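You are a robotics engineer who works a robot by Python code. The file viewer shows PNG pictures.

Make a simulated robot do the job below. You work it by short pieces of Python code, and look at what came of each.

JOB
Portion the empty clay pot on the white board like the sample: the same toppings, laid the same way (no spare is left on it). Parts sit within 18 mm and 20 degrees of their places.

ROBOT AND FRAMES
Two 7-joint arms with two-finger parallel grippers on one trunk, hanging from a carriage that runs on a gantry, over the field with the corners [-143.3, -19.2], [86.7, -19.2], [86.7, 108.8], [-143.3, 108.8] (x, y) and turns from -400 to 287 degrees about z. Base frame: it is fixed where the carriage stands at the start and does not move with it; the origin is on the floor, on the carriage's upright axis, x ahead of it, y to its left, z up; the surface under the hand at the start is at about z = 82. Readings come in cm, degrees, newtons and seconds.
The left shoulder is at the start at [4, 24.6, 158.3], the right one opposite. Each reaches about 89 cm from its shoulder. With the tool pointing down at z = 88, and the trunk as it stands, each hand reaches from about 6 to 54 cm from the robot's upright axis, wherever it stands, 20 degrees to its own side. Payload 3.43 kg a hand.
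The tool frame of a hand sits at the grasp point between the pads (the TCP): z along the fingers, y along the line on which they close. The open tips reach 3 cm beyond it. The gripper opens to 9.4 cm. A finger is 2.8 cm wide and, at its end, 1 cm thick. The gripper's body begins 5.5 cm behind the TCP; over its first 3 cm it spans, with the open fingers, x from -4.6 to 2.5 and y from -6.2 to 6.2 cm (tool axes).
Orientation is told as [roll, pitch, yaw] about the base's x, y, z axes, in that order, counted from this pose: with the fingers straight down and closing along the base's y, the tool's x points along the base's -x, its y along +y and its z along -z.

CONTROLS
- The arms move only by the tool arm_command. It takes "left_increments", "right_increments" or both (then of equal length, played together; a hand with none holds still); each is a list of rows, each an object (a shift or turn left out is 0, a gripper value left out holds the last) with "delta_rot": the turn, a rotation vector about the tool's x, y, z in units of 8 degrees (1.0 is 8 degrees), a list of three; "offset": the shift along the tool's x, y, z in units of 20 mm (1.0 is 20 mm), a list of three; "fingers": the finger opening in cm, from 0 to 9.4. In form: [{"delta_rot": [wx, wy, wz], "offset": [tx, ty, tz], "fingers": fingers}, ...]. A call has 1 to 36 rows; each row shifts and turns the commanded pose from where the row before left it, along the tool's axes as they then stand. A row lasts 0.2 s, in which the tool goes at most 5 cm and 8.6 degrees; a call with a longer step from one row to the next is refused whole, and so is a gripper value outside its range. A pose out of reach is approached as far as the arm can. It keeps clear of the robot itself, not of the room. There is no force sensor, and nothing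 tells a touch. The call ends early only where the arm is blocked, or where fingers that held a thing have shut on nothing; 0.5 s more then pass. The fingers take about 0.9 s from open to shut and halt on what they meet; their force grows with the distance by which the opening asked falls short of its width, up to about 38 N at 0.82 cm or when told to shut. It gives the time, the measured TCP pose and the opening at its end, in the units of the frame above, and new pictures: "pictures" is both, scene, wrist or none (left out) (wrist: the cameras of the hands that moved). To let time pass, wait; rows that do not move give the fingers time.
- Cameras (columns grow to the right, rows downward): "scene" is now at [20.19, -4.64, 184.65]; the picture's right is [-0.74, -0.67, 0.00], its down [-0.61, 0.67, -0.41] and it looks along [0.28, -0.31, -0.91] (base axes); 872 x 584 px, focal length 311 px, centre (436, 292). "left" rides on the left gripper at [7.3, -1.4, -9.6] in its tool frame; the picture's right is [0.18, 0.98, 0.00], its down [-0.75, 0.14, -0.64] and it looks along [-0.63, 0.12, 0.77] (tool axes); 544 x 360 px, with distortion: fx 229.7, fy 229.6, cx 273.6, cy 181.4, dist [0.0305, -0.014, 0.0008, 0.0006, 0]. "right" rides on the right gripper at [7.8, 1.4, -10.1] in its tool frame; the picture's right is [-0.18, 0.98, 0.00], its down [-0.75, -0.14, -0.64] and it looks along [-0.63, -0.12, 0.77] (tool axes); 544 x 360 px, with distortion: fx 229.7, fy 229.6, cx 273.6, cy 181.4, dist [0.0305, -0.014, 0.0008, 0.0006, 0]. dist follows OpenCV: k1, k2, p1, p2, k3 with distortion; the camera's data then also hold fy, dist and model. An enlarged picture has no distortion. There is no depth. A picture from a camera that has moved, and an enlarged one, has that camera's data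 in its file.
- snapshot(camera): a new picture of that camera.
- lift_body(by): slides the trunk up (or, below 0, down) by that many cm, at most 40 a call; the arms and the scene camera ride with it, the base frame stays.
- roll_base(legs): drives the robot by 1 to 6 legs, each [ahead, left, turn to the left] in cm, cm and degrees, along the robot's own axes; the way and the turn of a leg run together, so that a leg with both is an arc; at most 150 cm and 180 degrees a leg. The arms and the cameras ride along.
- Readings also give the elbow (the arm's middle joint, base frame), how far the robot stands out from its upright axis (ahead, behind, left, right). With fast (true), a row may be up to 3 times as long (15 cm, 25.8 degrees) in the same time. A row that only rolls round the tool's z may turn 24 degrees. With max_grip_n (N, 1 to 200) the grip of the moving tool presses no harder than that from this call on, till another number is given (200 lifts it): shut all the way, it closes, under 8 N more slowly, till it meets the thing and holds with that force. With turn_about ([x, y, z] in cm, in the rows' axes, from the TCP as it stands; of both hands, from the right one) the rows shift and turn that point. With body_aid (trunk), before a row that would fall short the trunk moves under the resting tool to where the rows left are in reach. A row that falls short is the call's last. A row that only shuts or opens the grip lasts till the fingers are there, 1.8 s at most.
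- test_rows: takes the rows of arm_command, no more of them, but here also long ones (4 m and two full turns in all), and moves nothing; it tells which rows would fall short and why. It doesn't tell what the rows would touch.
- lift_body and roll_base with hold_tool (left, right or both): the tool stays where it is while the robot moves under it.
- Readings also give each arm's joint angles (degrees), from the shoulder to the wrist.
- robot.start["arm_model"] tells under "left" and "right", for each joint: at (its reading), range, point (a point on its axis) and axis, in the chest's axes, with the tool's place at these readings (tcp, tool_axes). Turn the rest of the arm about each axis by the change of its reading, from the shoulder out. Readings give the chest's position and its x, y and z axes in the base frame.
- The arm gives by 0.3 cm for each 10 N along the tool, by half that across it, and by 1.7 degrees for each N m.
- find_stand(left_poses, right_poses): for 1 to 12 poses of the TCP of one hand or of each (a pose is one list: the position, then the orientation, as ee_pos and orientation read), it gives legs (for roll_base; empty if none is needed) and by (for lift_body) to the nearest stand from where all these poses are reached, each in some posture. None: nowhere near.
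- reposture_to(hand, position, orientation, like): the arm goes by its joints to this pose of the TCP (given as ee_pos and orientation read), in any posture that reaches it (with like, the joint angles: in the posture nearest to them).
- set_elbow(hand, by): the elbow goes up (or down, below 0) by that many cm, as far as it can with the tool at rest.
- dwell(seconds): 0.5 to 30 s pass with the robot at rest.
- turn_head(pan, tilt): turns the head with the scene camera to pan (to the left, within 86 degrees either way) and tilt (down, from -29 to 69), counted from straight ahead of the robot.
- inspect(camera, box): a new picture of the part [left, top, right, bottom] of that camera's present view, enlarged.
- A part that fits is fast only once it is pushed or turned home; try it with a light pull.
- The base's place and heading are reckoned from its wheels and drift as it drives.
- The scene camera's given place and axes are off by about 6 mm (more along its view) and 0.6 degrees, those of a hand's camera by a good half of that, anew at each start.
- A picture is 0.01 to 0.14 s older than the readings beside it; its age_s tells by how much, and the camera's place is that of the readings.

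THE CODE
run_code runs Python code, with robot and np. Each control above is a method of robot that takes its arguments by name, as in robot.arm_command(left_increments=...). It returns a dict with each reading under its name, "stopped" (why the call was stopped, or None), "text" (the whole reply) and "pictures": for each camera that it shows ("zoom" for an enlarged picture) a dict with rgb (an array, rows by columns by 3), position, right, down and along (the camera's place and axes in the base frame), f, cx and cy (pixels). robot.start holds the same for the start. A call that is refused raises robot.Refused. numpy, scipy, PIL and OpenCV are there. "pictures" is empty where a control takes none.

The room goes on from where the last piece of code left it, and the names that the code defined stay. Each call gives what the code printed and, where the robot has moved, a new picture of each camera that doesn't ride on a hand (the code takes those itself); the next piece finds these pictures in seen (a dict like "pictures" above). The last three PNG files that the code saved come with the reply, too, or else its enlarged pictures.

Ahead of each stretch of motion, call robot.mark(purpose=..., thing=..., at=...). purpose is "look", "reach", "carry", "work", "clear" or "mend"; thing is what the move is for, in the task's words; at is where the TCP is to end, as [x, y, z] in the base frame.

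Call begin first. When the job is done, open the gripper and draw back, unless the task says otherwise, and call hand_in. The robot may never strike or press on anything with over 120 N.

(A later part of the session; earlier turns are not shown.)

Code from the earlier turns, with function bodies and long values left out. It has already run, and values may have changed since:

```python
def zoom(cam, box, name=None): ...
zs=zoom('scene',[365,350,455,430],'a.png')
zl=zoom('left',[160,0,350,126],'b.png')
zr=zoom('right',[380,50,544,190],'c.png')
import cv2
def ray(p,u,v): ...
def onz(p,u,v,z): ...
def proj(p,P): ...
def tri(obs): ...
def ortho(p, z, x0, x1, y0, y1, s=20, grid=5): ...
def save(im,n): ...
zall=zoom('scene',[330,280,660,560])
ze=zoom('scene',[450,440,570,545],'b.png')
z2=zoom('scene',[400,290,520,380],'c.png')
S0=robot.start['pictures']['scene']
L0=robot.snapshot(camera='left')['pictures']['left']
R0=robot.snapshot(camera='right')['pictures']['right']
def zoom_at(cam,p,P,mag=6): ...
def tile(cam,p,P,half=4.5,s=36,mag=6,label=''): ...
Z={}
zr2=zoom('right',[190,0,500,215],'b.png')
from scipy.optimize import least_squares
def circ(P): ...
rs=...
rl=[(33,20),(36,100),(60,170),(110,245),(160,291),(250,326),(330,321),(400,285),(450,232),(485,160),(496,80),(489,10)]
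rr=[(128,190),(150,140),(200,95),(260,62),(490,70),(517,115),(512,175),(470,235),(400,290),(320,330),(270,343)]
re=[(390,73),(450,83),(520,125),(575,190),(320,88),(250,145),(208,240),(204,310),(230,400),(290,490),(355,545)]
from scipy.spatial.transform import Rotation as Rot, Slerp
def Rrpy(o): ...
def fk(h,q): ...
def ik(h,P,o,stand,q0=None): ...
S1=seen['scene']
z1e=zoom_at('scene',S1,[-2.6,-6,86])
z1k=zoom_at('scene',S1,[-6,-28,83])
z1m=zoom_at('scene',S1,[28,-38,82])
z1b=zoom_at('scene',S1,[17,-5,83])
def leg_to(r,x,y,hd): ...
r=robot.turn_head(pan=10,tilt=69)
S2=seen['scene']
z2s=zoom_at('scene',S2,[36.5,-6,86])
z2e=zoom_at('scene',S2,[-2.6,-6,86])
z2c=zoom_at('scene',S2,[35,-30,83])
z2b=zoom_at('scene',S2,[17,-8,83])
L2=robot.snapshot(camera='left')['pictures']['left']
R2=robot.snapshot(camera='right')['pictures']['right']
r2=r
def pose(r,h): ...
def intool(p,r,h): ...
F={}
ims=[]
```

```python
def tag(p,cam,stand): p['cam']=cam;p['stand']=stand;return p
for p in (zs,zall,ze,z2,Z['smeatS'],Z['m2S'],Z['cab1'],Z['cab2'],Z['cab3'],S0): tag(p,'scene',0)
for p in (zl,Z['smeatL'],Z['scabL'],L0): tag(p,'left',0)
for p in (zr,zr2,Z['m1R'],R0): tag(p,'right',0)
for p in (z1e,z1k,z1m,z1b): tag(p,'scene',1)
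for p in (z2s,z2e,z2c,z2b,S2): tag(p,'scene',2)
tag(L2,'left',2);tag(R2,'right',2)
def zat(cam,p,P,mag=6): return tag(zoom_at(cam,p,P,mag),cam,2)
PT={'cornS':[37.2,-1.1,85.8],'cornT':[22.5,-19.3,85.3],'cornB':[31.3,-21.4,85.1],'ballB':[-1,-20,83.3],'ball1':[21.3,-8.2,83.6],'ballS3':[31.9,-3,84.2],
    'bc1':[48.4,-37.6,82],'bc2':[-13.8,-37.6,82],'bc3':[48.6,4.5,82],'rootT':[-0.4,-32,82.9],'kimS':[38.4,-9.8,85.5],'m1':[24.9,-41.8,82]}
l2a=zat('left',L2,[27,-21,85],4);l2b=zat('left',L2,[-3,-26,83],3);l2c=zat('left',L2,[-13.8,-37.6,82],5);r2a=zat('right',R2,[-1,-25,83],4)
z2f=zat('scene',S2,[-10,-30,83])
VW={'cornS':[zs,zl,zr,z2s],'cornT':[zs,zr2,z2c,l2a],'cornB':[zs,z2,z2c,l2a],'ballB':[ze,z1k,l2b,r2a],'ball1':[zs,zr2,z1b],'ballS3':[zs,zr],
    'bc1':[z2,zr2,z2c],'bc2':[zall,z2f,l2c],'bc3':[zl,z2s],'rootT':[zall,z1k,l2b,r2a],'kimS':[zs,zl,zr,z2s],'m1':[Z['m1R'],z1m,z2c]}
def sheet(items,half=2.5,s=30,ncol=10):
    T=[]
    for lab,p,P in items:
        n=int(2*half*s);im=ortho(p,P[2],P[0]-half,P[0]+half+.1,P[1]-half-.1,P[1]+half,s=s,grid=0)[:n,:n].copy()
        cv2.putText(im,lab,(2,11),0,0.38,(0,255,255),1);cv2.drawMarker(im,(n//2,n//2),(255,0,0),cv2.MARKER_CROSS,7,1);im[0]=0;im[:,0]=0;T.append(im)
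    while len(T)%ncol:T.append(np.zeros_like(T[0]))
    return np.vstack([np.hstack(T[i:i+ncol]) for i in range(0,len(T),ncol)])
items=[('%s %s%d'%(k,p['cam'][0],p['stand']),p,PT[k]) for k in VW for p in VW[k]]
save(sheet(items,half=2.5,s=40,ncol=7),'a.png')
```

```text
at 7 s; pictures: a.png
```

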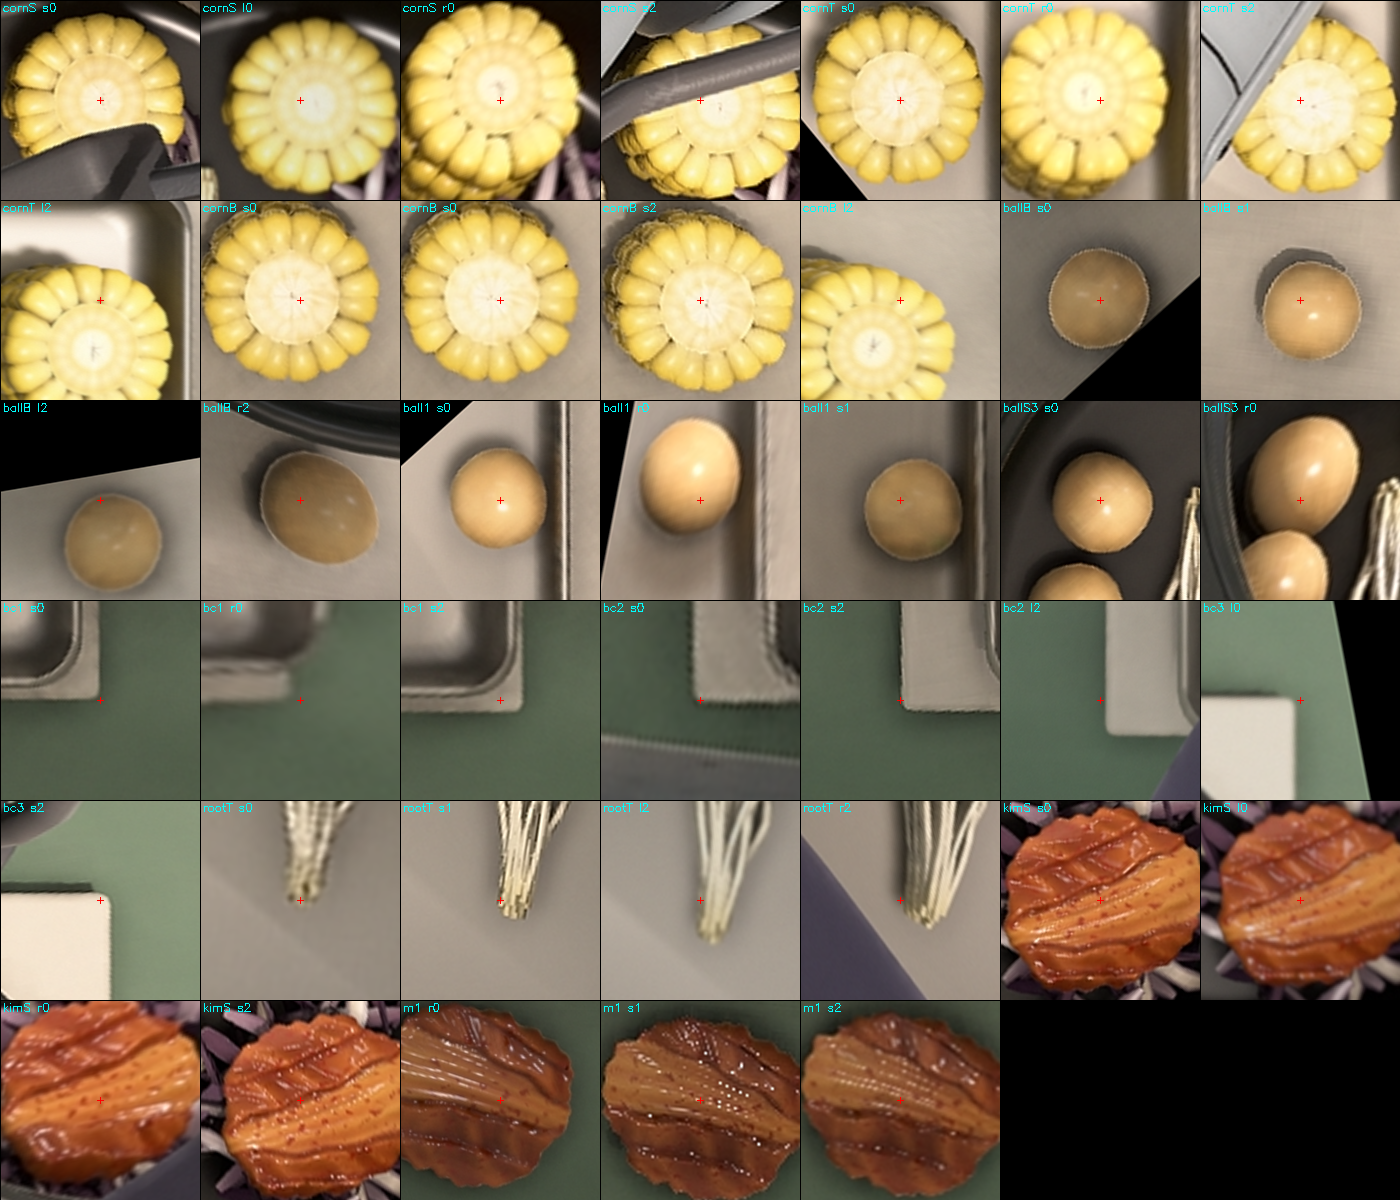

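```python
OBS=[]
def add_sheet(items,pix,half,s,ncol,sig=0.06):
    n=int(2*half*s)
    for i,((lab,p,P),q) in enumerate(zip(items,pix)):
        if q is None: continue
        cx=q[0]-(i%ncol)*n;cy=q[1]-(i//ncol)*n
        assert 0<=cx<=n and 0<=cy<=n,(lab,q)
        W=[P[0]-half+cx/s,P[1]+half-cy/s,P[2]];u,v=proj(p,W);OBS.append((lab.split()[0],p,u,v,sig))
pix=[(100,99),(315,103),(499,87),(720,105),(897,99),(1084,92),(1313,104),(94,350),(292,297),None,(707,305),(873,347),(1099,298),(1312,310),(113,541),(319,507),
(498,498),(690,476),(913,509),(1102,501),(1304,478),(100,699),(290,697),(523,712),(693,703),(903,711),(1106,736),(1295,698),(111,893),(303,905),(515,917),(712,941),(922,924),
(1012,935),(1226,936),(10,1130),(233,1143),(570,1118),(797,1130),(998,1127)]
add_sheet(items,pix,2.5,40,7)
CT={'left':np.array([7.33,-1.43,-9.58]),'right':np.array([7.82,1.43,-10.07])}
for h in CT:
    for s in (-1,1): F[h,s]['position']=CT[h];F[h,s]['cam']=h;F[h,s]['stand']=2
FO=[('left',-1,1,371,62),('left',-1,-1,371,240),('left',1,1,246,59),('left',1,-1,176,210),('right',-1,1,268,20),('right',-1,-1,343,185),('right',1,1,243,11),('right',1,-1,235,204)]
CAL={'scene':np.zeros(6),'left':np.zeros(6),'right':np.zeros(6),0:np.zeros(3),1:np.zeros(3),2:np.zeros(3)}
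def cor(p,C=None):
    C=C or CAL;c=C[p['cam']]
    M=np.array([p['right'],p['down'],p['along']],float).T
    o=np.array(p['position'],float)+M@c[:3];M=M@Rot.from_rotvec(np.radians(c[3:])).as_matrix()
    d=C[p.get('stand',2)];Rz=Rot.from_euler('z',d[2],degrees=True).as_matrix()
    o=Rz@o+[d[0],d[1],0];M=Rz@M
    q=dict(p);q['position']=o;q['right'],q['down'],q['along']=M.T;return q
def BA(verbose=True):
    global CAL
    names=sorted({o[0] for o in OBS})
    def unpack(x):
        C={'scene':x[0:6],'left':x[6:12],'right':x[12:18],0:x[18:21],1:x[21:24],2:np.zeros(3)}
        return C,x[24:27],{n:x[27+3*i:30+3*i] for i,n in enumerate(names)}
    def perp(p,u,v,X):
        o,d=ray(p,u,v);e=(X-o)-d*((X-o)@d);return e
    def f(x):
        C,tip,P=unpack(x);res=[]
        for n,p,u,v,sg in OBS: res+=list(perp(cor(p,C),u,v,P[n])/sg)
        for h,s,sx,u,v in FO: res+=list(perp(cor(F[h,s],C),u,v,np.array([sx*tip[0],s*tip[1],tip[2]]))/0.04)
        res+=list(x[0:6]/[.5,.5,.8,.5,.5,.5])+list(x[6:18]/0.3)+list(x[18:24]/0.5)+list((tip-[1.3,4.7,3.0])/[0.15,0.04,0.06])
        res+=[(P['bc1'][2]-P['bc2'][2])/0.05,(P['bc1'][2]-P['bc3'][2])/0.05]
        return np.array(res)
    x0=np.r_[CAL['scene'],CAL['left'],CAL['right'],CAL[0],CAL[1],1.3,4.7,3,np.concatenate([PT[n] for n in names])]
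    s=least_squares(f,x0);C,tip,P=unpack(s.x);CAL=C
    sd=np.sqrt(np.diag(np.linalg.inv(s.jac.T@s.jac)));_,_,SD=unpack(sd)
    for n in names: PT[n]=P[n]
    if verbose:
        print('chi2',2*s.cost,len(OBS));print(C,tip)
        for n in names: print(n,P[n],SD[n],[round(float(np.linalg.norm(perp(cor(p),u,v,P[n]))),2) for m,p,u,v,sg in OBS if m==n])
BA()
for z in [88.5,89,89.5,90]:
    print(z,[circ([onz(cor(p),u,v,z) for u,v in pts])[:2] for p,pts in [(zs,rs),(zl,rl),(zr,rr[4:]),(ze,re)]])
```

```text
chi2 39.61210324276544 39
{'scene': array([-0.37, -0.17,  0.98, -0.17,  0.48, -0.09]), 'left': array([-0.29, -0.03, -1.1 ,  0.26,  0.22, -0.2 ]), 'right': array([-0.04,  0.07,  0.34, -0.13, -0.  , -0.18]), 0: array([-0.01,  0.04, -0.14]), 1: array([ 0.04,  0.1 , -0.11]), 2: array([0., 0., 0.])} [1.33 4.7  3.02]
ball1 [21.02 -8.61 84.65] [0.12 0.09 0.26] [0.02, 0.0, 0.03]
ballB [ -1.07 -20.2   83.62] [0.07 0.1  0.27] [0.03, 0.02, 0.04, 0.08]
ballS3 [31.58 -3.62 85.23] [0.17 0.12 0.29] [0.02, 0.02]
bc1 [ 47.58 -37.6   82.83] [0.28 0.17 0.32] [0.03, 0.06, 0.04]
bc2 [-13.9  -37.65  82.83] [0.11 0.19 0.32] [0.03, 0.01, 0.02]
bc3 [47.58  4.1  82.83] [0.23 0.16 0.32] [0.04, 0.04]
cornB [ 30.73 -21.67  85.31] [0.17 0.11 0.25] [0.02, 0.01, 0.01]
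cornS [36.78 -1.67 86.42] [0.18 0.11 0.29] [0.03, 0.07, 0.06, 0.02]
cornT [ 22.14 -19.57  85.84] [0.12 0.09 0.22] [0.03, 0.03, 0.04, 0.06]
kimS [ 35.78 -11.17  86.13] [0.17 0.1  0.25] [0.03, 0.04, 0.08, 0.02]
m1 [ 26.4  -42.01  83.25] [0.23 0.24 0.66] [0.03, 0.01, 0.02]
rootT [ -0.43 -32.25  83.38] [0.08 0.16 0.31] [0.01, 0.03, 0.04, 0.01]
88.5 [(array([36.36, -6.55]), np.float64(9.56)), (array([36.3 , -6.31]), np.float64(9.89)), (array([37.26, -4.91]), np.float64(9.86)), (array([-2.89, -6.48]), np.float64(9.54))]
89 [(array([36.28, -6.54]), np.float64(9.51)), (array([36.22, -6.29]), np.float64(9.74)), (array([36.9 , -5.32]), np.float64(9.71)), (array([-2.76, -6.47]), np.float64(9.49))]
89.5 [(array([36.2 , -6.53]), np.float64(9.46)), (array([36.14, -6.26]), np.float64(9.59)), (array([36.54, -5.72]), np.float64(9.56)), (array([-2.64, -6.47]), np.float64(9.44))]
90 [(array([36.12, -6.52]), np.float64(9.41)), (array([36.06, -6.24]), np.float64(9.45)), (array([36.17, -6.13]), np.float64(9.4)), (array([-2.51, -6.46]), np.float64(9.39))]
at 7 s; pictures: none, as the robot has not moved
```

```python
def patch(p,P,half=4,s=30):
    n=int(2*half*s);return ortho(cor(p),P[2],P[0]-half,P[0]+half+.1,P[1]-half-.1,P[1]+half,s=s,grid=0)[:n,:n]
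def purple(im):
    f=im.astype(float);return ((f[...,2]>=f[...,1]*1.0)&(f[...,0]>f[...,1]*1.08))
c1=np.array([39.5,-21.2,84.0]);ref=patch(Z['cab1'],c1)
m=cv2.morphologyEx(purple(ref).astype(np.uint8),cv2.MORPH_CLOSE,np.ones((5,5),np.uint8))
m=cv2.morphologyEx(m,cv2.MORPH_OPEN,np.ones((2,2),np.uint8))
pts=np.argwhere(m)[:,::-1].astype(np.float32);(cx,cy),rad=cv2.minEnclosingCircle(pts);print('cab1 circle',cx,cy,rad/30,pts.mean(0))
c1[:2]+=[(pts.mean(0)[0]+cx-240)/60,-(pts.mean(0)[1]+cy-240)/60];ref=patch(Z['cab1'],c1);print(c1)
yy,xx=np.mgrid[:240,:240];rr_=np.hypot(xx-120,yy-120)/30
mref=cv2.morphologyEx(purple(ref).astype(np.uint8),cv2.MORPH_CLOSE,np.ones((3,3),np.uint8))>0
g=cv2.cvtColor(ref,cv2.COLOR_RGB2GRAY).astype(np.float32)
def match(p,P,ring=False):
    im=patch(p,P,5.5);G=cv2.GaussianBlur(cv2.cvtColor(im,cv2.COLOR_RGB2GRAY).astype(np.float32),(0,0),1.2)
    gg=g.copy();mk=(rr_<2.2)
    if ring: gg[~mref]=40;mk=(rr_>2.45)&(rr_<3.6)
    gg=cv2.GaussianBlur(gg,(0,0),1.2);out=[]
    for a in range(-180,180,2):
        M=cv2.getRotationMatrix2D((120,120),a,1);t=cv2.warpAffine(gg,M,(240,240))
        res=np.nan_to_num(cv2.matchTemplate(G,t,cv2.TM_CCOEFF_NORMED,mask=mk.astype(np.float32)));_,v,_,l=cv2.minMaxLoc(res)
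        out.append((round(v,2),a,round(P[0]+(l[0]-45)/30,2),round(P[1]-(l[1]-45)/30,2)))
    return sorted(out)[::-1][:2]
print('A',match(z2s,[40.4,-5.2,85.1]),match(zl,[40.4,-5.2,85.1]),match(zr,[40.4,-5.2,85.1]))
mB=match(z2s,[38,-10.2,84.5],True);print('B',mB,match(zl,[38,-10.2,84.5],True),match(zs,[38,-10.2,84.5],True))
print('cab2',match(Z['cab2'],[35.8,-32.3,84.4]),match(z2c,[35.8,-32.3,84.4]))
print('cab3',match(Z['cab3'],[50,-31,83.5]))
B=mB[0]
save(cv2.resize(np.hstack([ref,cv2.warpAffine(ref,cv2.getRotationMatrix2D((120,120),B[1],1),(240,240)),patch(z2s,[B[2],B[3],84.5])]),None,fx=2,fy=2,interpolation=cv2.INTER_CUBIC),'a.png')
save(np.hstack([ortho(cor(zs),84.6,26.1,46.1,-16.5,3.5,s=36,grid=2),ortho(cor(z2s),84.6,26.1,46.1,-16.5,3.5,s=36,grid=2)]),'b.png')
```

```text
cab1 circle 119.56396484375 124.58411407470703 3.4210965474446615 [114.9  119.46]
[ 39.41 -21.27  84.  ]
A [(0.6, -166, 40.37, -5.17), (0.58, -164, 40.37, -5.13)] [(0.64, -166, 40.3, -5.1), (0.62, -164, 40.3, -5.07)] [(0.43, -166, 40.67, -4.7), (0.41, -164, 40.67, -4.63)]
B [(0.31, -148, 39.33, -8.7), (0.31, -150, 39.27, -8.7)] [(0.31, -148, 39.17, -8.7), (0.31, -150, 39.13, -8.7)] [(0.29, -144, 38.83, -10.0), (0.29, -146, 38.77, -10.0)]
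cab2 [(0.9, -86, 35.77, -32.3), (0.86, -84, 35.73, -32.27)] [(0.86, -86, 35.87, -32.27), (0.83, -84, 35.83, -32.27)]
cab3 [(0.58, 26, 50.13, -31.3), (0.56, 28, 50.17, -31.33)]
at 7 s; pictures: a.png, b.png
```

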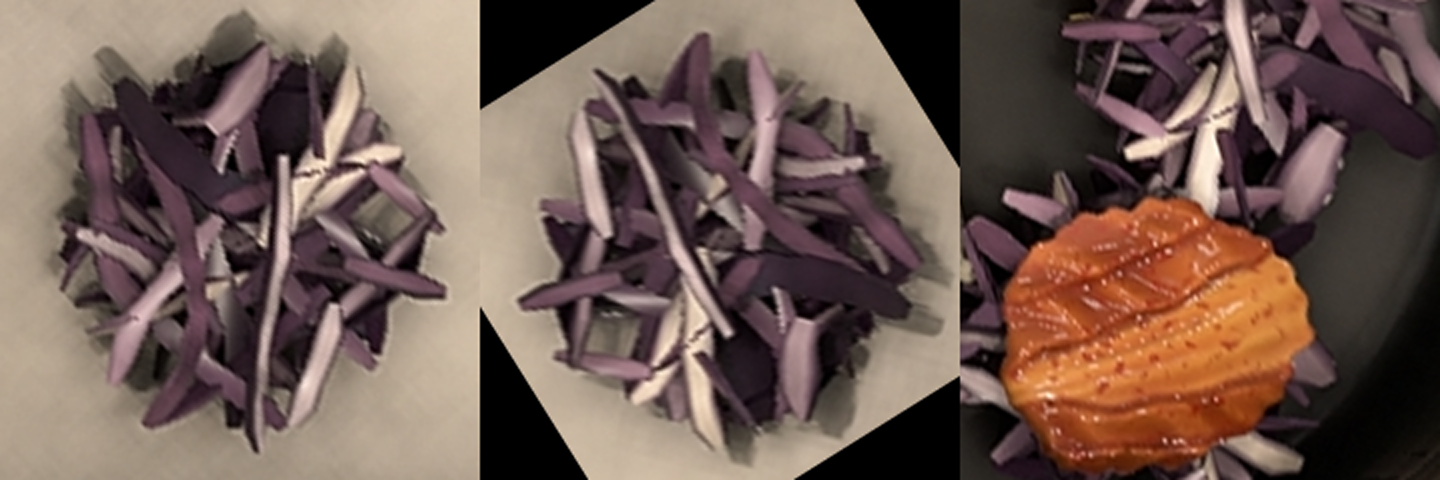

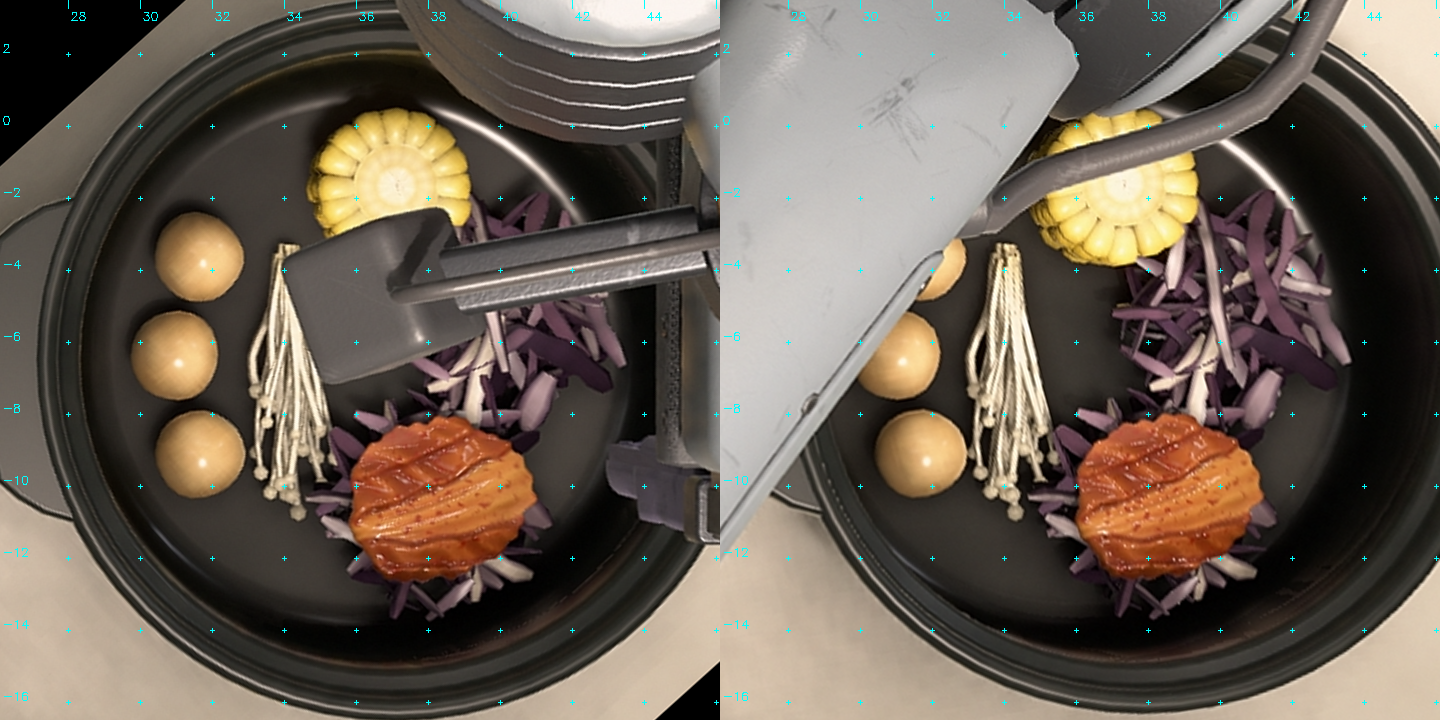

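```python
sb=patch(z2s,[38.0,-10.35,84.7]);sb2=patch(zl,[38.0,-10.35,84.7])
T=[sb,sb2]
for a in (-95,-105,-115,-125):
    t=cv2.warpAffine(ref,cv2.getRotationMatrix2D((120,120),a,1),(240,240));t[rr_<2.25]//=3;T.append(t)
save(cv2.resize(np.vstack([np.hstack(T[:3]),np.hstack(T[3:])]),None,fx=2,fy=2,interpolation=cv2.INTER_CUBIC),'a.png')
e=ortho(cor(z2e),90,-14.5,9.5,-18.5,5.5,s=36,grid=2);save((255*(e/255.)**0.55).astype(np.uint8),'b.png')
rp=zat('right',R2,[-3,-12,86],3);save(cv2.resize((255*(rp['rgb']/255.)**0.55).astype(np.uint8),None,fx=2,fy=2,interpolation=cv2.INTER_CUBIC),'c.png')
```

```text
at 7 s; pictures: a.png, b.png, c.png
```

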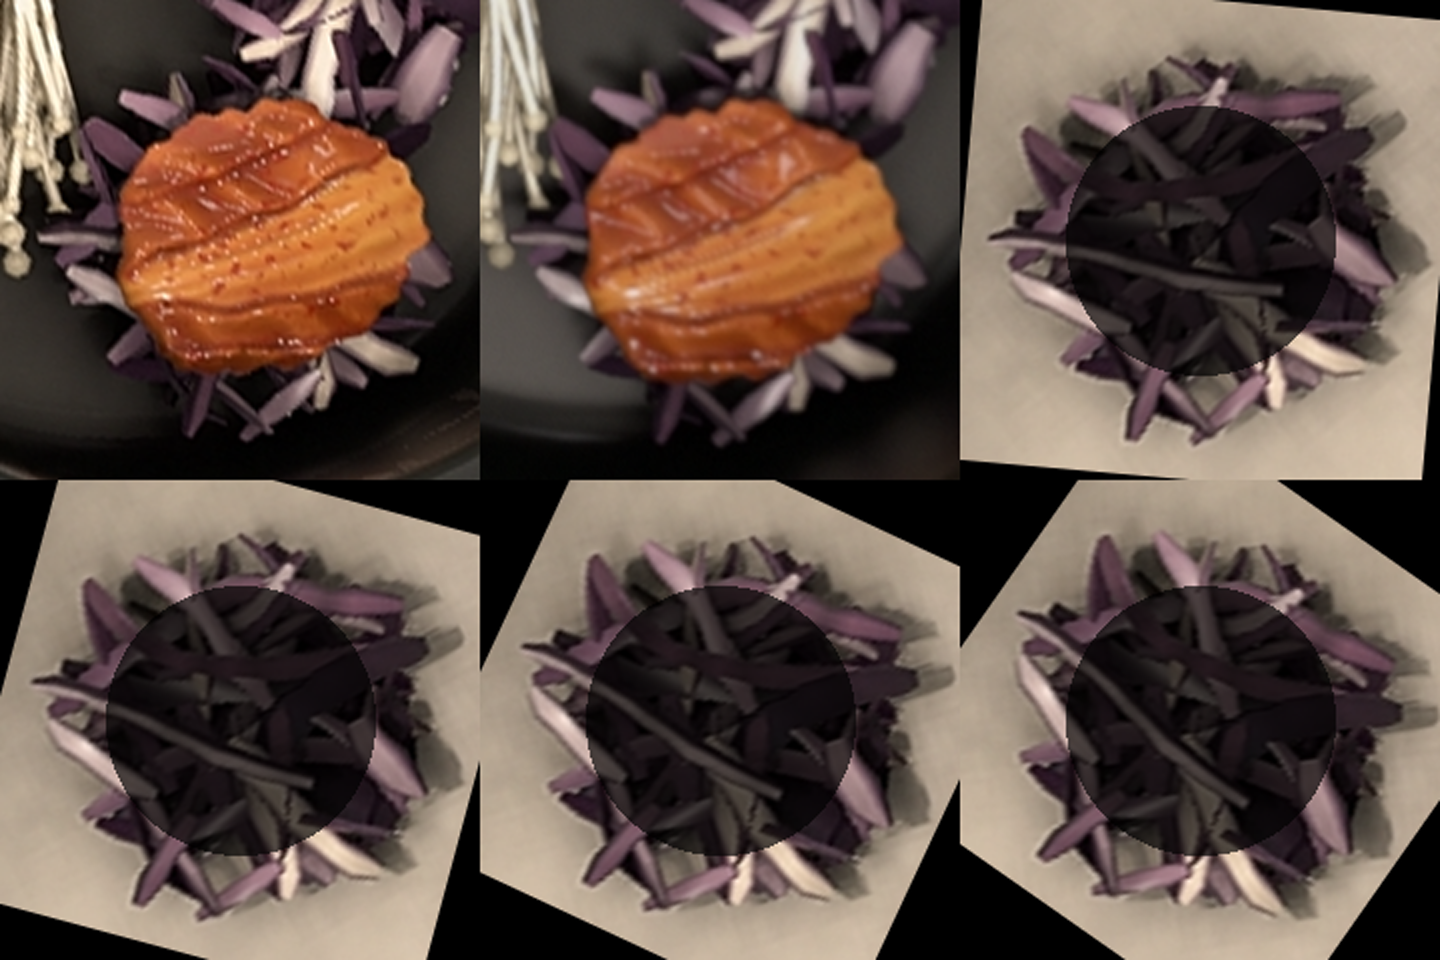

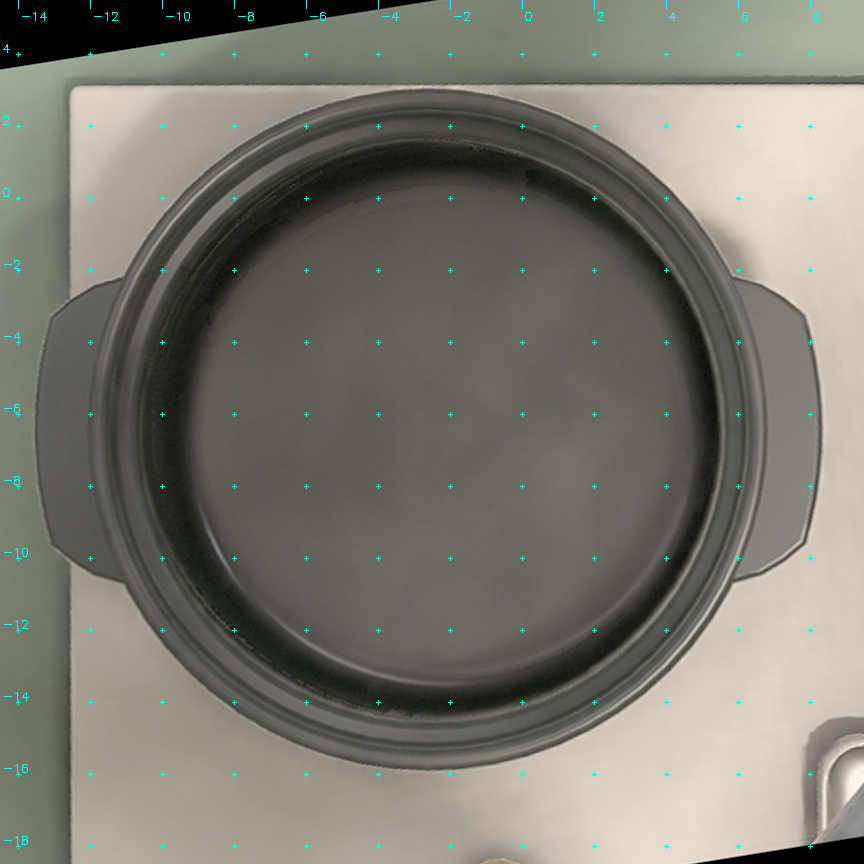

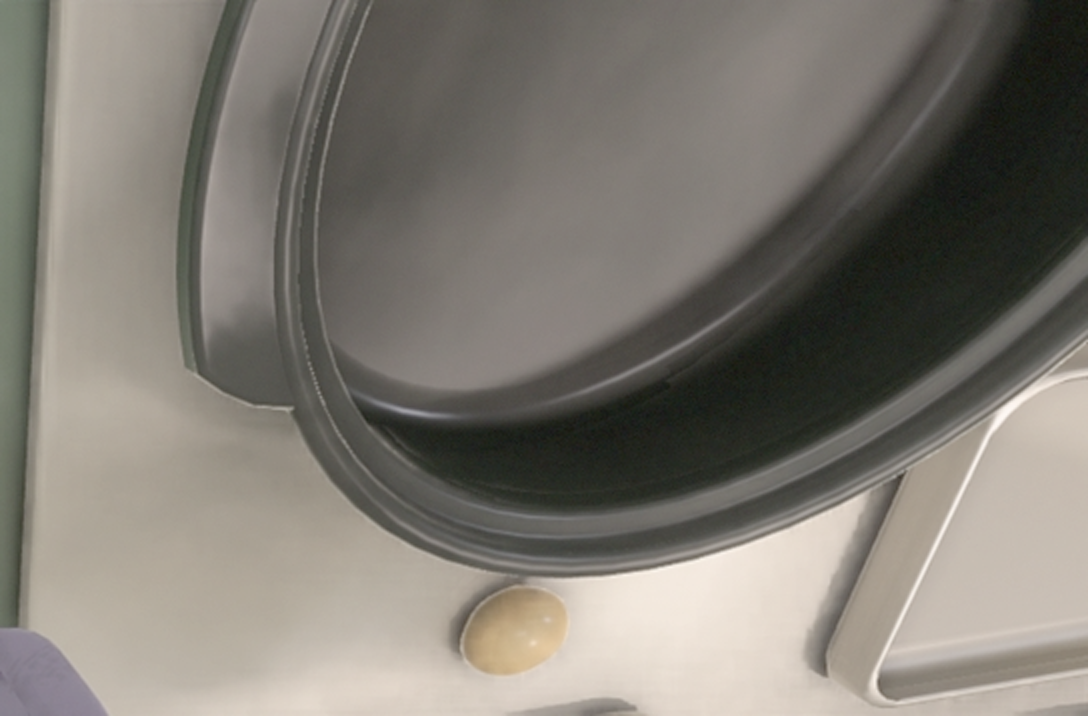

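```python
for (h,s,u,v) in [('left',-1,175,155),('left',-1,237,150),('left',-1,290,58),('left',-1,30,355),('right',1,463,108),('right',1,398,103),('right',-1,84,169)]:
    o,d=ray(cor(F[h,s]),u,v);print(h,s,o+d*(1.25-o[0])/d[0])
from scipy.interpolate import PchipInterpolator
from scipy.ndimage import gaussian_filter1d
CMD={};LAST=[r2]
def sync(r,hs=('left','right')):
    for h in hs: CMD[h]=pose(r,h)
    LAST[0]=r
YAW={'left':-90.8,'right':-90.8}
def plan(h,wps,v=3.8,w=7.5,blend=1.5,fing=None):
    """wps: [x,y,z,yaw]; a rounded polyline with eased ends -> rows in the tool's axes"""
    p0,R0_=CMD[h];W=np.array([[*p0,YAW[h]]]+[list(a) for a in wps],float)
    seg=np.maximum(np.linalg.norm(np.diff(W[:,:3],axis=0),axis=1),abs(np.diff(W[:,3]))*v/w)+1e-6
    S=np.r_[0,np.cumsum(seg)];ss=np.linspace(0,S[-1],801)
    D=np.stack([np.interp(ss,S,W[:,k]) for k in range(4)],1)
    if len(wps)>1:
        E=np.vstack([2*D[0]-D[:0:-1],D,2*D[-1]-D[-2::-1]]);D=gaussian_filter1d(E,min(blend/(ss[1]),190),axis=0)[800:1601]
    n=max(int(np.ceil(S[-1]/v+1.9)),2)
    sp=np.minimum(1,np.minimum(np.arange(1,n+1)*0.4,np.arange(n,0,-1)*0.3));u=np.cumsum(sp)/sp.sum()*S[-1]
    Q=np.stack([np.interp(u,ss,D[:,k]) for k in range(4)],1);Q[-1]=W[-1]
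    rows=[];p,R=p0,R0_
    for q in Q:
        Rn=Rrpy([0,0,q[3]])
        row={'offset':(R.T@(q[:3]-p)/2).tolist(),'delta_rot':(np.degrees(Rot.from_matrix(R.T@Rn).as_rotvec())/8).tolist()}
        rows.append(row);p,R=q[:3],Rn
    if fing is not None:
        zmin,g=fing if isinstance(fing,tuple) else (-1,fing)
        i=int(np.argmax(Q[:,2]>zmin));rows[i]['fingers']=float(g)
    return rows,(p.copy(),R),float(Q[-1,3]),Q
def show(r,h):
    print(h,'t',r['t'],'pos',r[h+'_ee_pos'],'cmd',CMD[h][0],'ori',r[h+'_orientation'],'gap',r[h+'_finger_gap'],'q',r[h+'_joint angles'],'stopped',r['stopped'])
def run(plans,**kw):
    n=max(len(p[0]) for p in plans.values())
    a={h+'_increments':p[0]+[{'offset':[0,0,0]}]*(n-len(p[0])) for h,p in plans.items()}
    r=robot.arm_command(**a,**kw);LAST[0]=r
    for h,p in plans.items():
        CMD[h]=p[1];YAW[h]=p[2];show(r,h)
        if r['stopped'] or np.linalg.norm(np.array(r[h+'_ee_pos'])-p[1][0])>0.6:
            print(r['text']);raise RuntimeError('off plan')
    return r
def go(h,wps,test=True,kw={},**k):
    p=plan(h,wps,**k)
    return run({h:p},**kw)
def grip(h,g,n=None):
    r=robot.arm_command(**{h+'_increments':[{'fingers':float(g)}]},**({'max_grip_n':n} if n else {}));LAST[0]=r;show(r,h);return r
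def snap(c): return tag(robot.snapshot(camera=c)['pictures'][c],c,2)
robot.mark(purpose='reach',thing='red cabbage heap in the tray',at=[35.8,-32.3,86.2])
r=robot.lift_body(by=-14);sync(r);print(r['text'])
p=plan('left',[[35.8,-32.3,94,-84]],fing=8.0);print(p[3])
print(robot.test_rows(left_increments=p[0])['text'])
```

```text
left -1 [ 1.25 -6.12  0.32]
left -1 [ 1.25 -5.58  0.61]
left -1 [ 1.25 -5.65  2.92]
left -1 [ 1.25 -6.13 -3.04]
right 1 [1.25 6.16 0.35]
right 1 [1.25 5.65 0.63]
right -1 [ 1.25 -6.18  0.31]
t: 9.1
left_ee_pos: [1.98, -25.12, 97.75]
left_orientation: [-0.1, -0.1, -90.8]
left_finger_gap: 9.4
left_joint angles: [7.0, -6.5, -36.1, 93.7, -4.6, -103.2, 41.0]
left_elbow: [24.18, 3.05, 111.36]
right_ee_pos: [-28.1, -6.63, 97.36]
right_orientation: [0.1, 0.0, -90.8]
right_finger_gap: 9.38
right_joint angles: [-35.4, -0.9, 8.4, 132.1, 31.1, -98.1, -38.2]
right_elbow: [-18.98, 27.51, 115.15]
trunk travel left (down, up): [-59.6, 18.5]
robot x, y, heading: [5.62, 13.89, -90.7]
stands out: [44.6, 20.0, 31.0, 39.2]
chest position: [5.19, 14.11, 144.36]
chest axes: [[-0.0148, -0.9999, 0.0], [0.9999, -0.0148, 0.0001], [-0.0001, 0.0, 1.0]]
head pan, tilt: [10.1, 68.7]
[[  3.33 -25.41  97.6  -90.53]
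 [  6.04 -25.98  97.3  -89.98]
 [  9.42 -26.7   96.92 -89.3 ]
 [ 12.8  -27.42  96.55 -88.62]
 [ 16.18 -28.14  96.17 -87.94]
 [ 19.57 -28.85  95.8  -87.26]
 [ 22.95 -29.57  95.42 -86.58]
 [ 26.33 -30.29  95.05 -85.9 ]
 [ 29.71 -31.01  94.67 -85.22]
 [ 32.76 -31.65  94.34 -84.61]
 [ 34.79 -32.08  94.11 -84.2 ]
 [ 35.8  -32.3   94.   -84.  ]]
every row is in reach
at 9 s; pictures: scene
```

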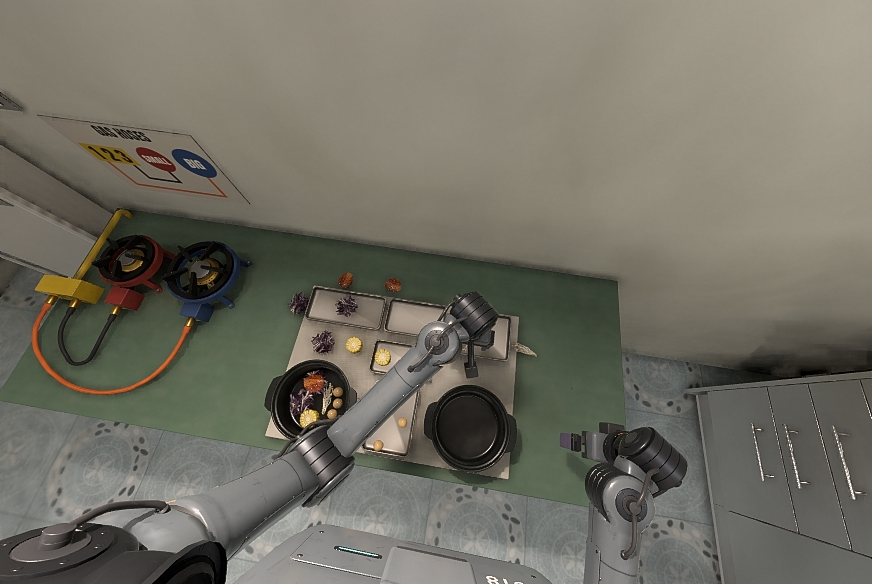

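```python
S3=tag(seen['scene'],'scene',2);L3=snap('left');R3=snap('right')
z3s=zat('scene',S3,[36.1,-6.4,86]);z3e=zat('scene',S3,[-2.6,-6.4,86]);z3c=zat('scene',S3,[33,-30,83],5);z3f=zat('scene',S3,[-10,-30,83])
l3a=zat('left',L3,PT['rootT'],3);l3b=zat('left',L3,PT['bc2'],4);l3c=zat('left',L3,[24.5,-41.5,82.5],4)
r3a=zat('right',R3,PT['ballB'],4)
save(ortho(cor(z3s),84.6,24.1,48.1,-18.4,5.6,s=32,grid=2),'a.png')
r=run({'left':p})
L4=snap('left');l4a=zat('left',L4,[35.8,-32.3,84],2.5);l4b=zat('left',L4,PT['bc1'],4);l4c=zat('left',L4,[24.5,-41.5,82.5],4)
save(np.hstack([L3['rgb'],L4['rgb']]),'b.png')
save(np.vstack([np.hstack([l4a['rgb'],l4b['rgb']]),np.hstack([l4c['rgb'],l3a['rgb']])]),'c.png')
```

```text
left t 12.0 pos [35.67, -32.11, 94.0] cmd [ 35.8 -32.3  94. ] ori [0.2, 0.2, -84.2] gap 8.02 q [5.2, -0.1, 11.4, 93.3, -9.7, -98.6, 4.9] stopped None
at 12 s; pictures: scene, a.png, b.png, c.png
```

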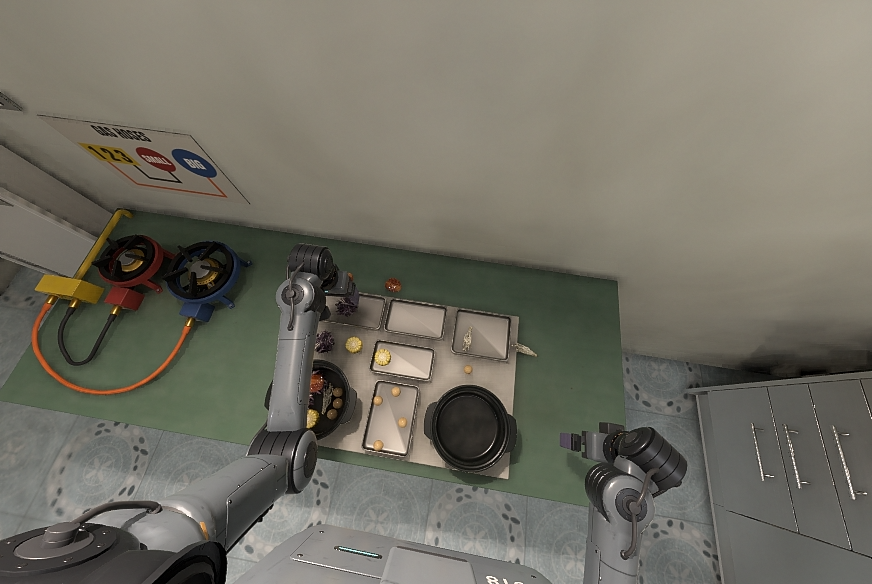

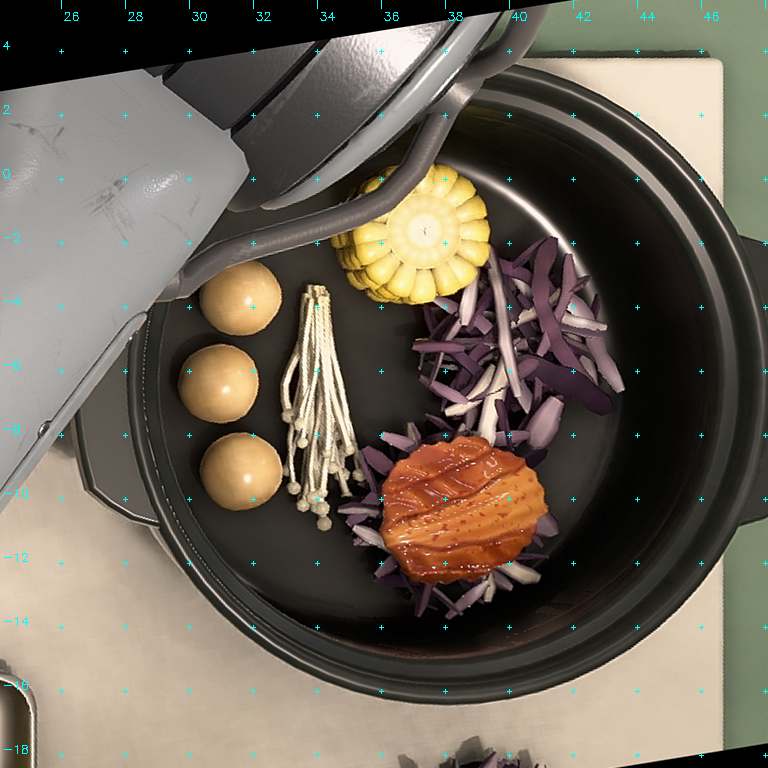

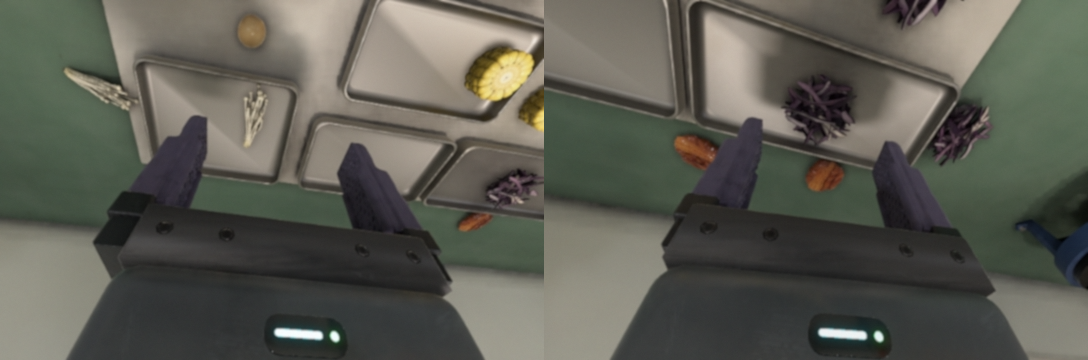

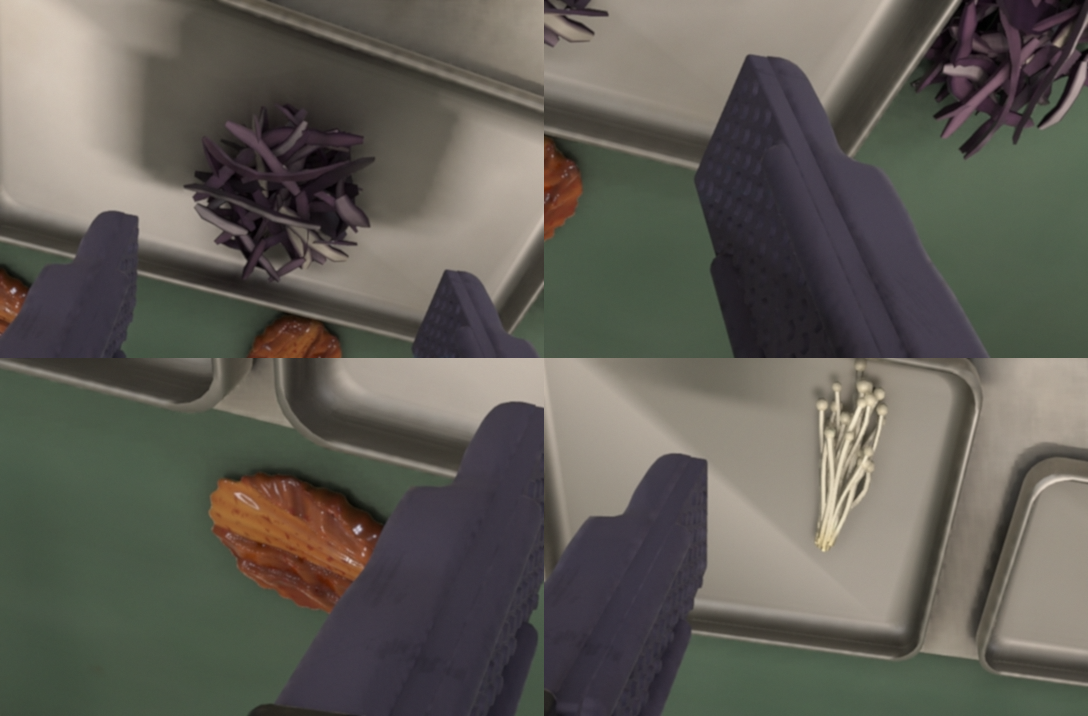

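```python
S4=tag(seen['scene'],'scene',2)
z4k=zat('scene',S4,[-5,-28,83]);z4b=zat('scene',S4,[18,-10,83],5);r3b=zat('right',R3,PT['rootT'],5)
PT['c2in']=np.array([37.2,-32.9,84.9]);PT['c2out']=np.array([32.5,-32.8,84.3]);PT['m2']=np.array([38.7,-41.0,82.7]);PT['ball2']=np.array([17,-11.5,84.2]);PT['ball3']=np.array([13.7,-4.4,84.2])
V2={'ballB':[z4k,L3,r3a],'rootT':[z4k,l3a,r3b],'cornT':[z4b,L3],'cornB':[z3c],'cornS':[z3s],'ballS3':[z3s],'ball1':[z4b],'ball2':[zs,z4b],'ball3':[z1b,z4b],'bc2':[z4k],
    'c2in':[Z['cab2'],z3c,l4a,zr2],'c2out':[Z['cab2'],z3c,l4a],'m2':[Z['m2S'],z3c,L4,L3]}
items=[('%s %s%d'%(k,p['cam'][0],p['stand']),cor(p),PT[k].copy()) for k in V2 for p in V2[k]];raw=[p for k in V2 for p in V2[k]]
save(sheet(items,half=2.5,s=40,ncol=7),'a.png')
```

```text
at 12 s; pictures: a.png
```

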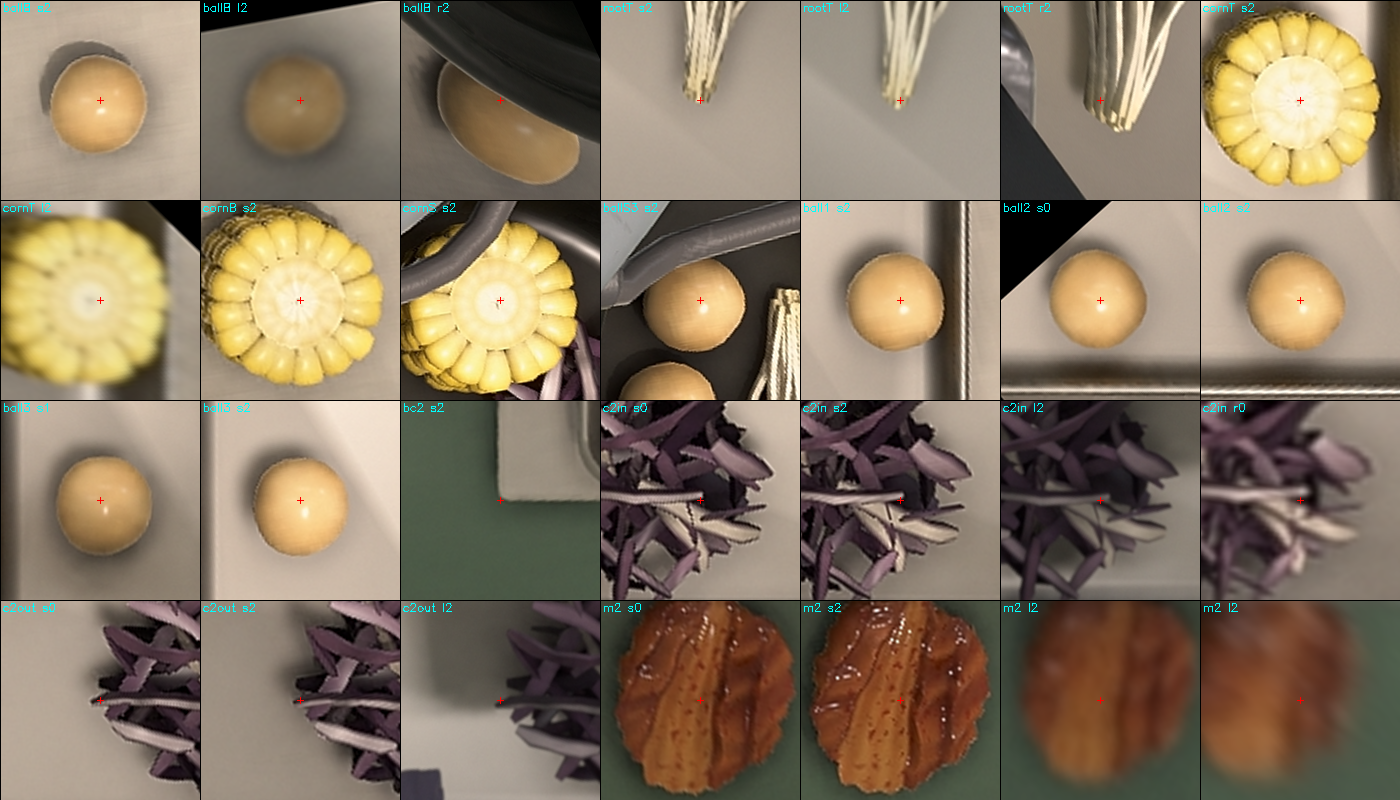

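```python
def add2(items,raw,pix,half=2.5,s=40,ncol=7,sig=0.07):
    k=len(OBS);add_sheet(items,pix,half,s,ncol,sig)
    rw=[p for p,q in zip(raw,pix) if q is not None]
    for i,p in enumerate(rw): o=OBS[k+i];OBS[k+i]=(o[0],p,*o[2:])
add2(items,raw,[(98,104),(295,105),None,(699,102),(897,107),(1112,126),(1299,102),(91,300),(298,302),(497,304),(695,304),(896,301),(1098,298),(1296,300),(104,505),(301,506),(498,501),(703,495),(903,495),(1109,498),(1305,495),(91,702),(293,703),(495,705),(705,695),(900,697),(1107,688),None])
BA()
```

```text
chi2 68.72246468239354 65
{'scene': array([-0.59, -0.03,  0.69, -0.03,  0.59, -0.11]), 'left': array([-0.27, -0.07, -1.17,  0.07,  0.16, -0.22]), 'right': array([-0.03,  0.01,  0.3 , -0.34, -0.02, -0.3 ]), 0: array([-0.01, -0.  , -0.1 ]), 1: array([ 0.  ,  0.07, -0.08]), 2: array([0., 0., 0.])} [1.33 4.71 3.02]
ball1 [21.04 -8.62 84.52] [0.06 0.07 0.19] [0.02, 0.03, 0.03, 0.03]
ball2 [ 16.96 -11.48  84.19] [0.07 0.08 0.65] [0.0, 0.0]
ball3 [13.79 -4.52 84.02] [0.11 0.1  1.49] [0.01, 0.01]
ballB [ -1.11 -20.27  83.61] [0.04 0.07 0.19] [0.01, 0.0, 0.02, 0.12, 0.03, 0.11]
ballS3 [31.61 -3.64 85.17] [0.08 0.08 0.19] [0.03, 0.03, 0.05]
bc1 [ 47.64 -37.65  82.98] [0.12 0.1  0.22] [0.05, 0.08, 0.03]
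bc2 [-13.93 -37.7   82.98] [0.09 0.1  0.22] [0.02, 0.01, 0.01, 0.04]
bc3 [47.6   4.07 82.98] [0.12 0.09 0.22] [0.03, 0.03]
c2in [ 37.36 -32.81  85.03] [0.08 0.09 0.21] [0.04, 0.03, 0.04, 0.01]
c2out [ 32.35 -32.87  84.5 ] [0.06 0.13 0.31] [0.04, 0.02, 0.02]
cornB [ 30.8  -21.73  85.25] [0.08 0.08 0.2 ] [0.02, 0.02, 0.01, 0.01]
cornS [36.84 -1.68 86.38] [0.09 0.07 0.19] [0.01, 0.07, 0.04, 0.02, 0.05]
cornT [ 22.21 -19.62  85.67] [0.06 0.06 0.15] [0.04, 0.07, 0.05, 0.07, 0.03, 0.08]
kimS [ 35.84 -11.2   86.12] [0.08 0.07 0.18] [0.04, 0.05, 0.07, 0.04]
m1 [ 26.36 -41.96  83.73] [0.15 0.18 0.56] [0.03, 0.0, 0.02]
m2 [ 39.03 -41.21  82.13] [0.09 0.16 0.28] [0.02, 0.01, 0.01]
rootT [ -0.46 -32.29  83.6 ] [0.05 0.08 0.17] [0.05, 0.04, 0.01, 0.14, 0.03, 0.07, 0.19]
at 12 s; pictures: none, as the robot has not moved
```

```python
r=go('left',[[35.9,-32.4,86.35,-84]],v=3)
r=grip('left',0,7)
def ring(im,p,c,rad,z,col=(0,255,0)):
    a=np.linspace(0,2*np.pi,73);uv=proj(cor(p),np.c_[c[0]+rad*np.cos(a),c[1]+rad*np.sin(a),np.full(73,z)])
    cv2.polylines(im,[np.clip(uv,-5000,5000).round().astype(np.int32)],False,col,1,cv2.LINE_AA)
def handview(h,name='a.png',mag=2):
    P=snap(h);z=zat(h,P,CMD[h][0]-[0,0,2.5],mag);save(np.hstack([P['rgb'][:z['rgb'].shape[0]],z['rgb']]),name);return P,z
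L5,l5=handview('left')
```

```text
left t 13.5 pos [35.96, -32.31, 86.59] cmd [ 35.9  -32.4   86.35] ori [0.0, 0.1, -84.4] gap 8.02 q [5.8, 1.6, 10.1, 80.4, -9.1, -86.4, 5.3] stopped None
left t 15.8 pos [35.98, -32.37, 86.59] cmd [ 35.9  -32.4   86.35] ori [0.0, 0.1, -84.0] gap 5.11 q [5.7, 1.6, 10.1, 80.4, -8.9, -86.3, 5.6] stopped None
at 16 s; pictures: scene, a.png
```

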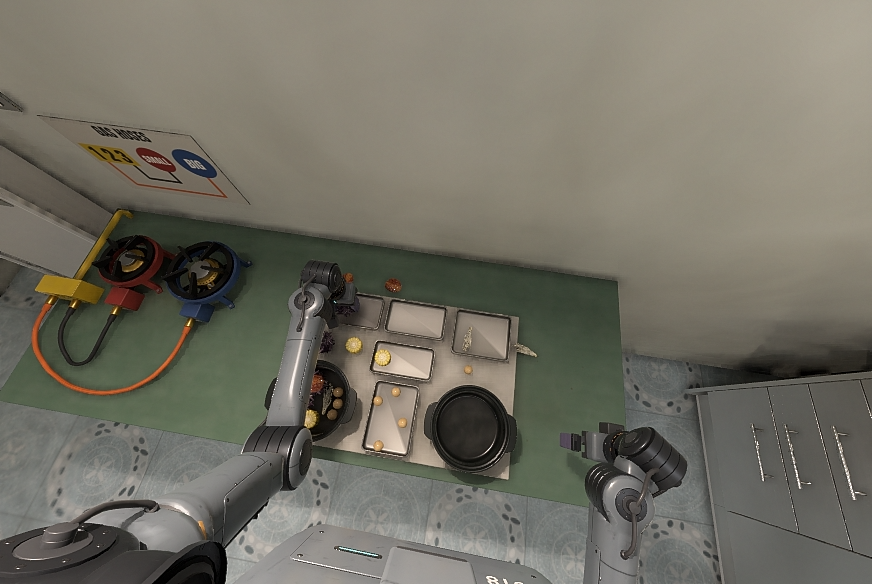

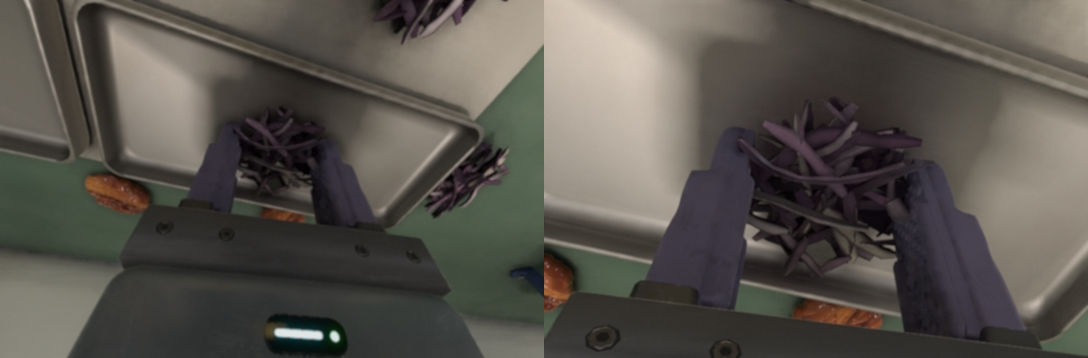

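```python
E=np.array([-2.6,-6.45])
robot.mark(purpose='carry',thing='red cabbage heap',at=[E[0]+4.2,E[1]+1.25,87.2])
p=plan('left',[[35.9,-32.4,93,-84],[18,-18,96.5,-126],[E[0]+4.2,E[1]+1.25,95.8,-164]])
t=robot.test_rows(left_increments=p[0])['text'];print(t)
if t.startswith('every'):
    r=run({'left':p})
    L6=snap('left');im=L6['rgb'].copy();ring(im,L6,E,9.43,90);ring(im,L6,E,6.9,83.55)
    save(cv2.resize(im,None,fx=2,fy=2,interpolation=cv2.INTER_CUBIC),'a.png')
```

```text
every row is in reach
left t 22.0 pos [1.49, -5.01, 95.75] cmd [ 1.6 -5.2 95.8] ori [0.0, 0.3, -163.9] gap 5.11 q [70.7, -6.4, -119.8, 108.6, -69.9, -26.7, 132.1] stopped None
at 22 s; pictures: scene, a.png
```

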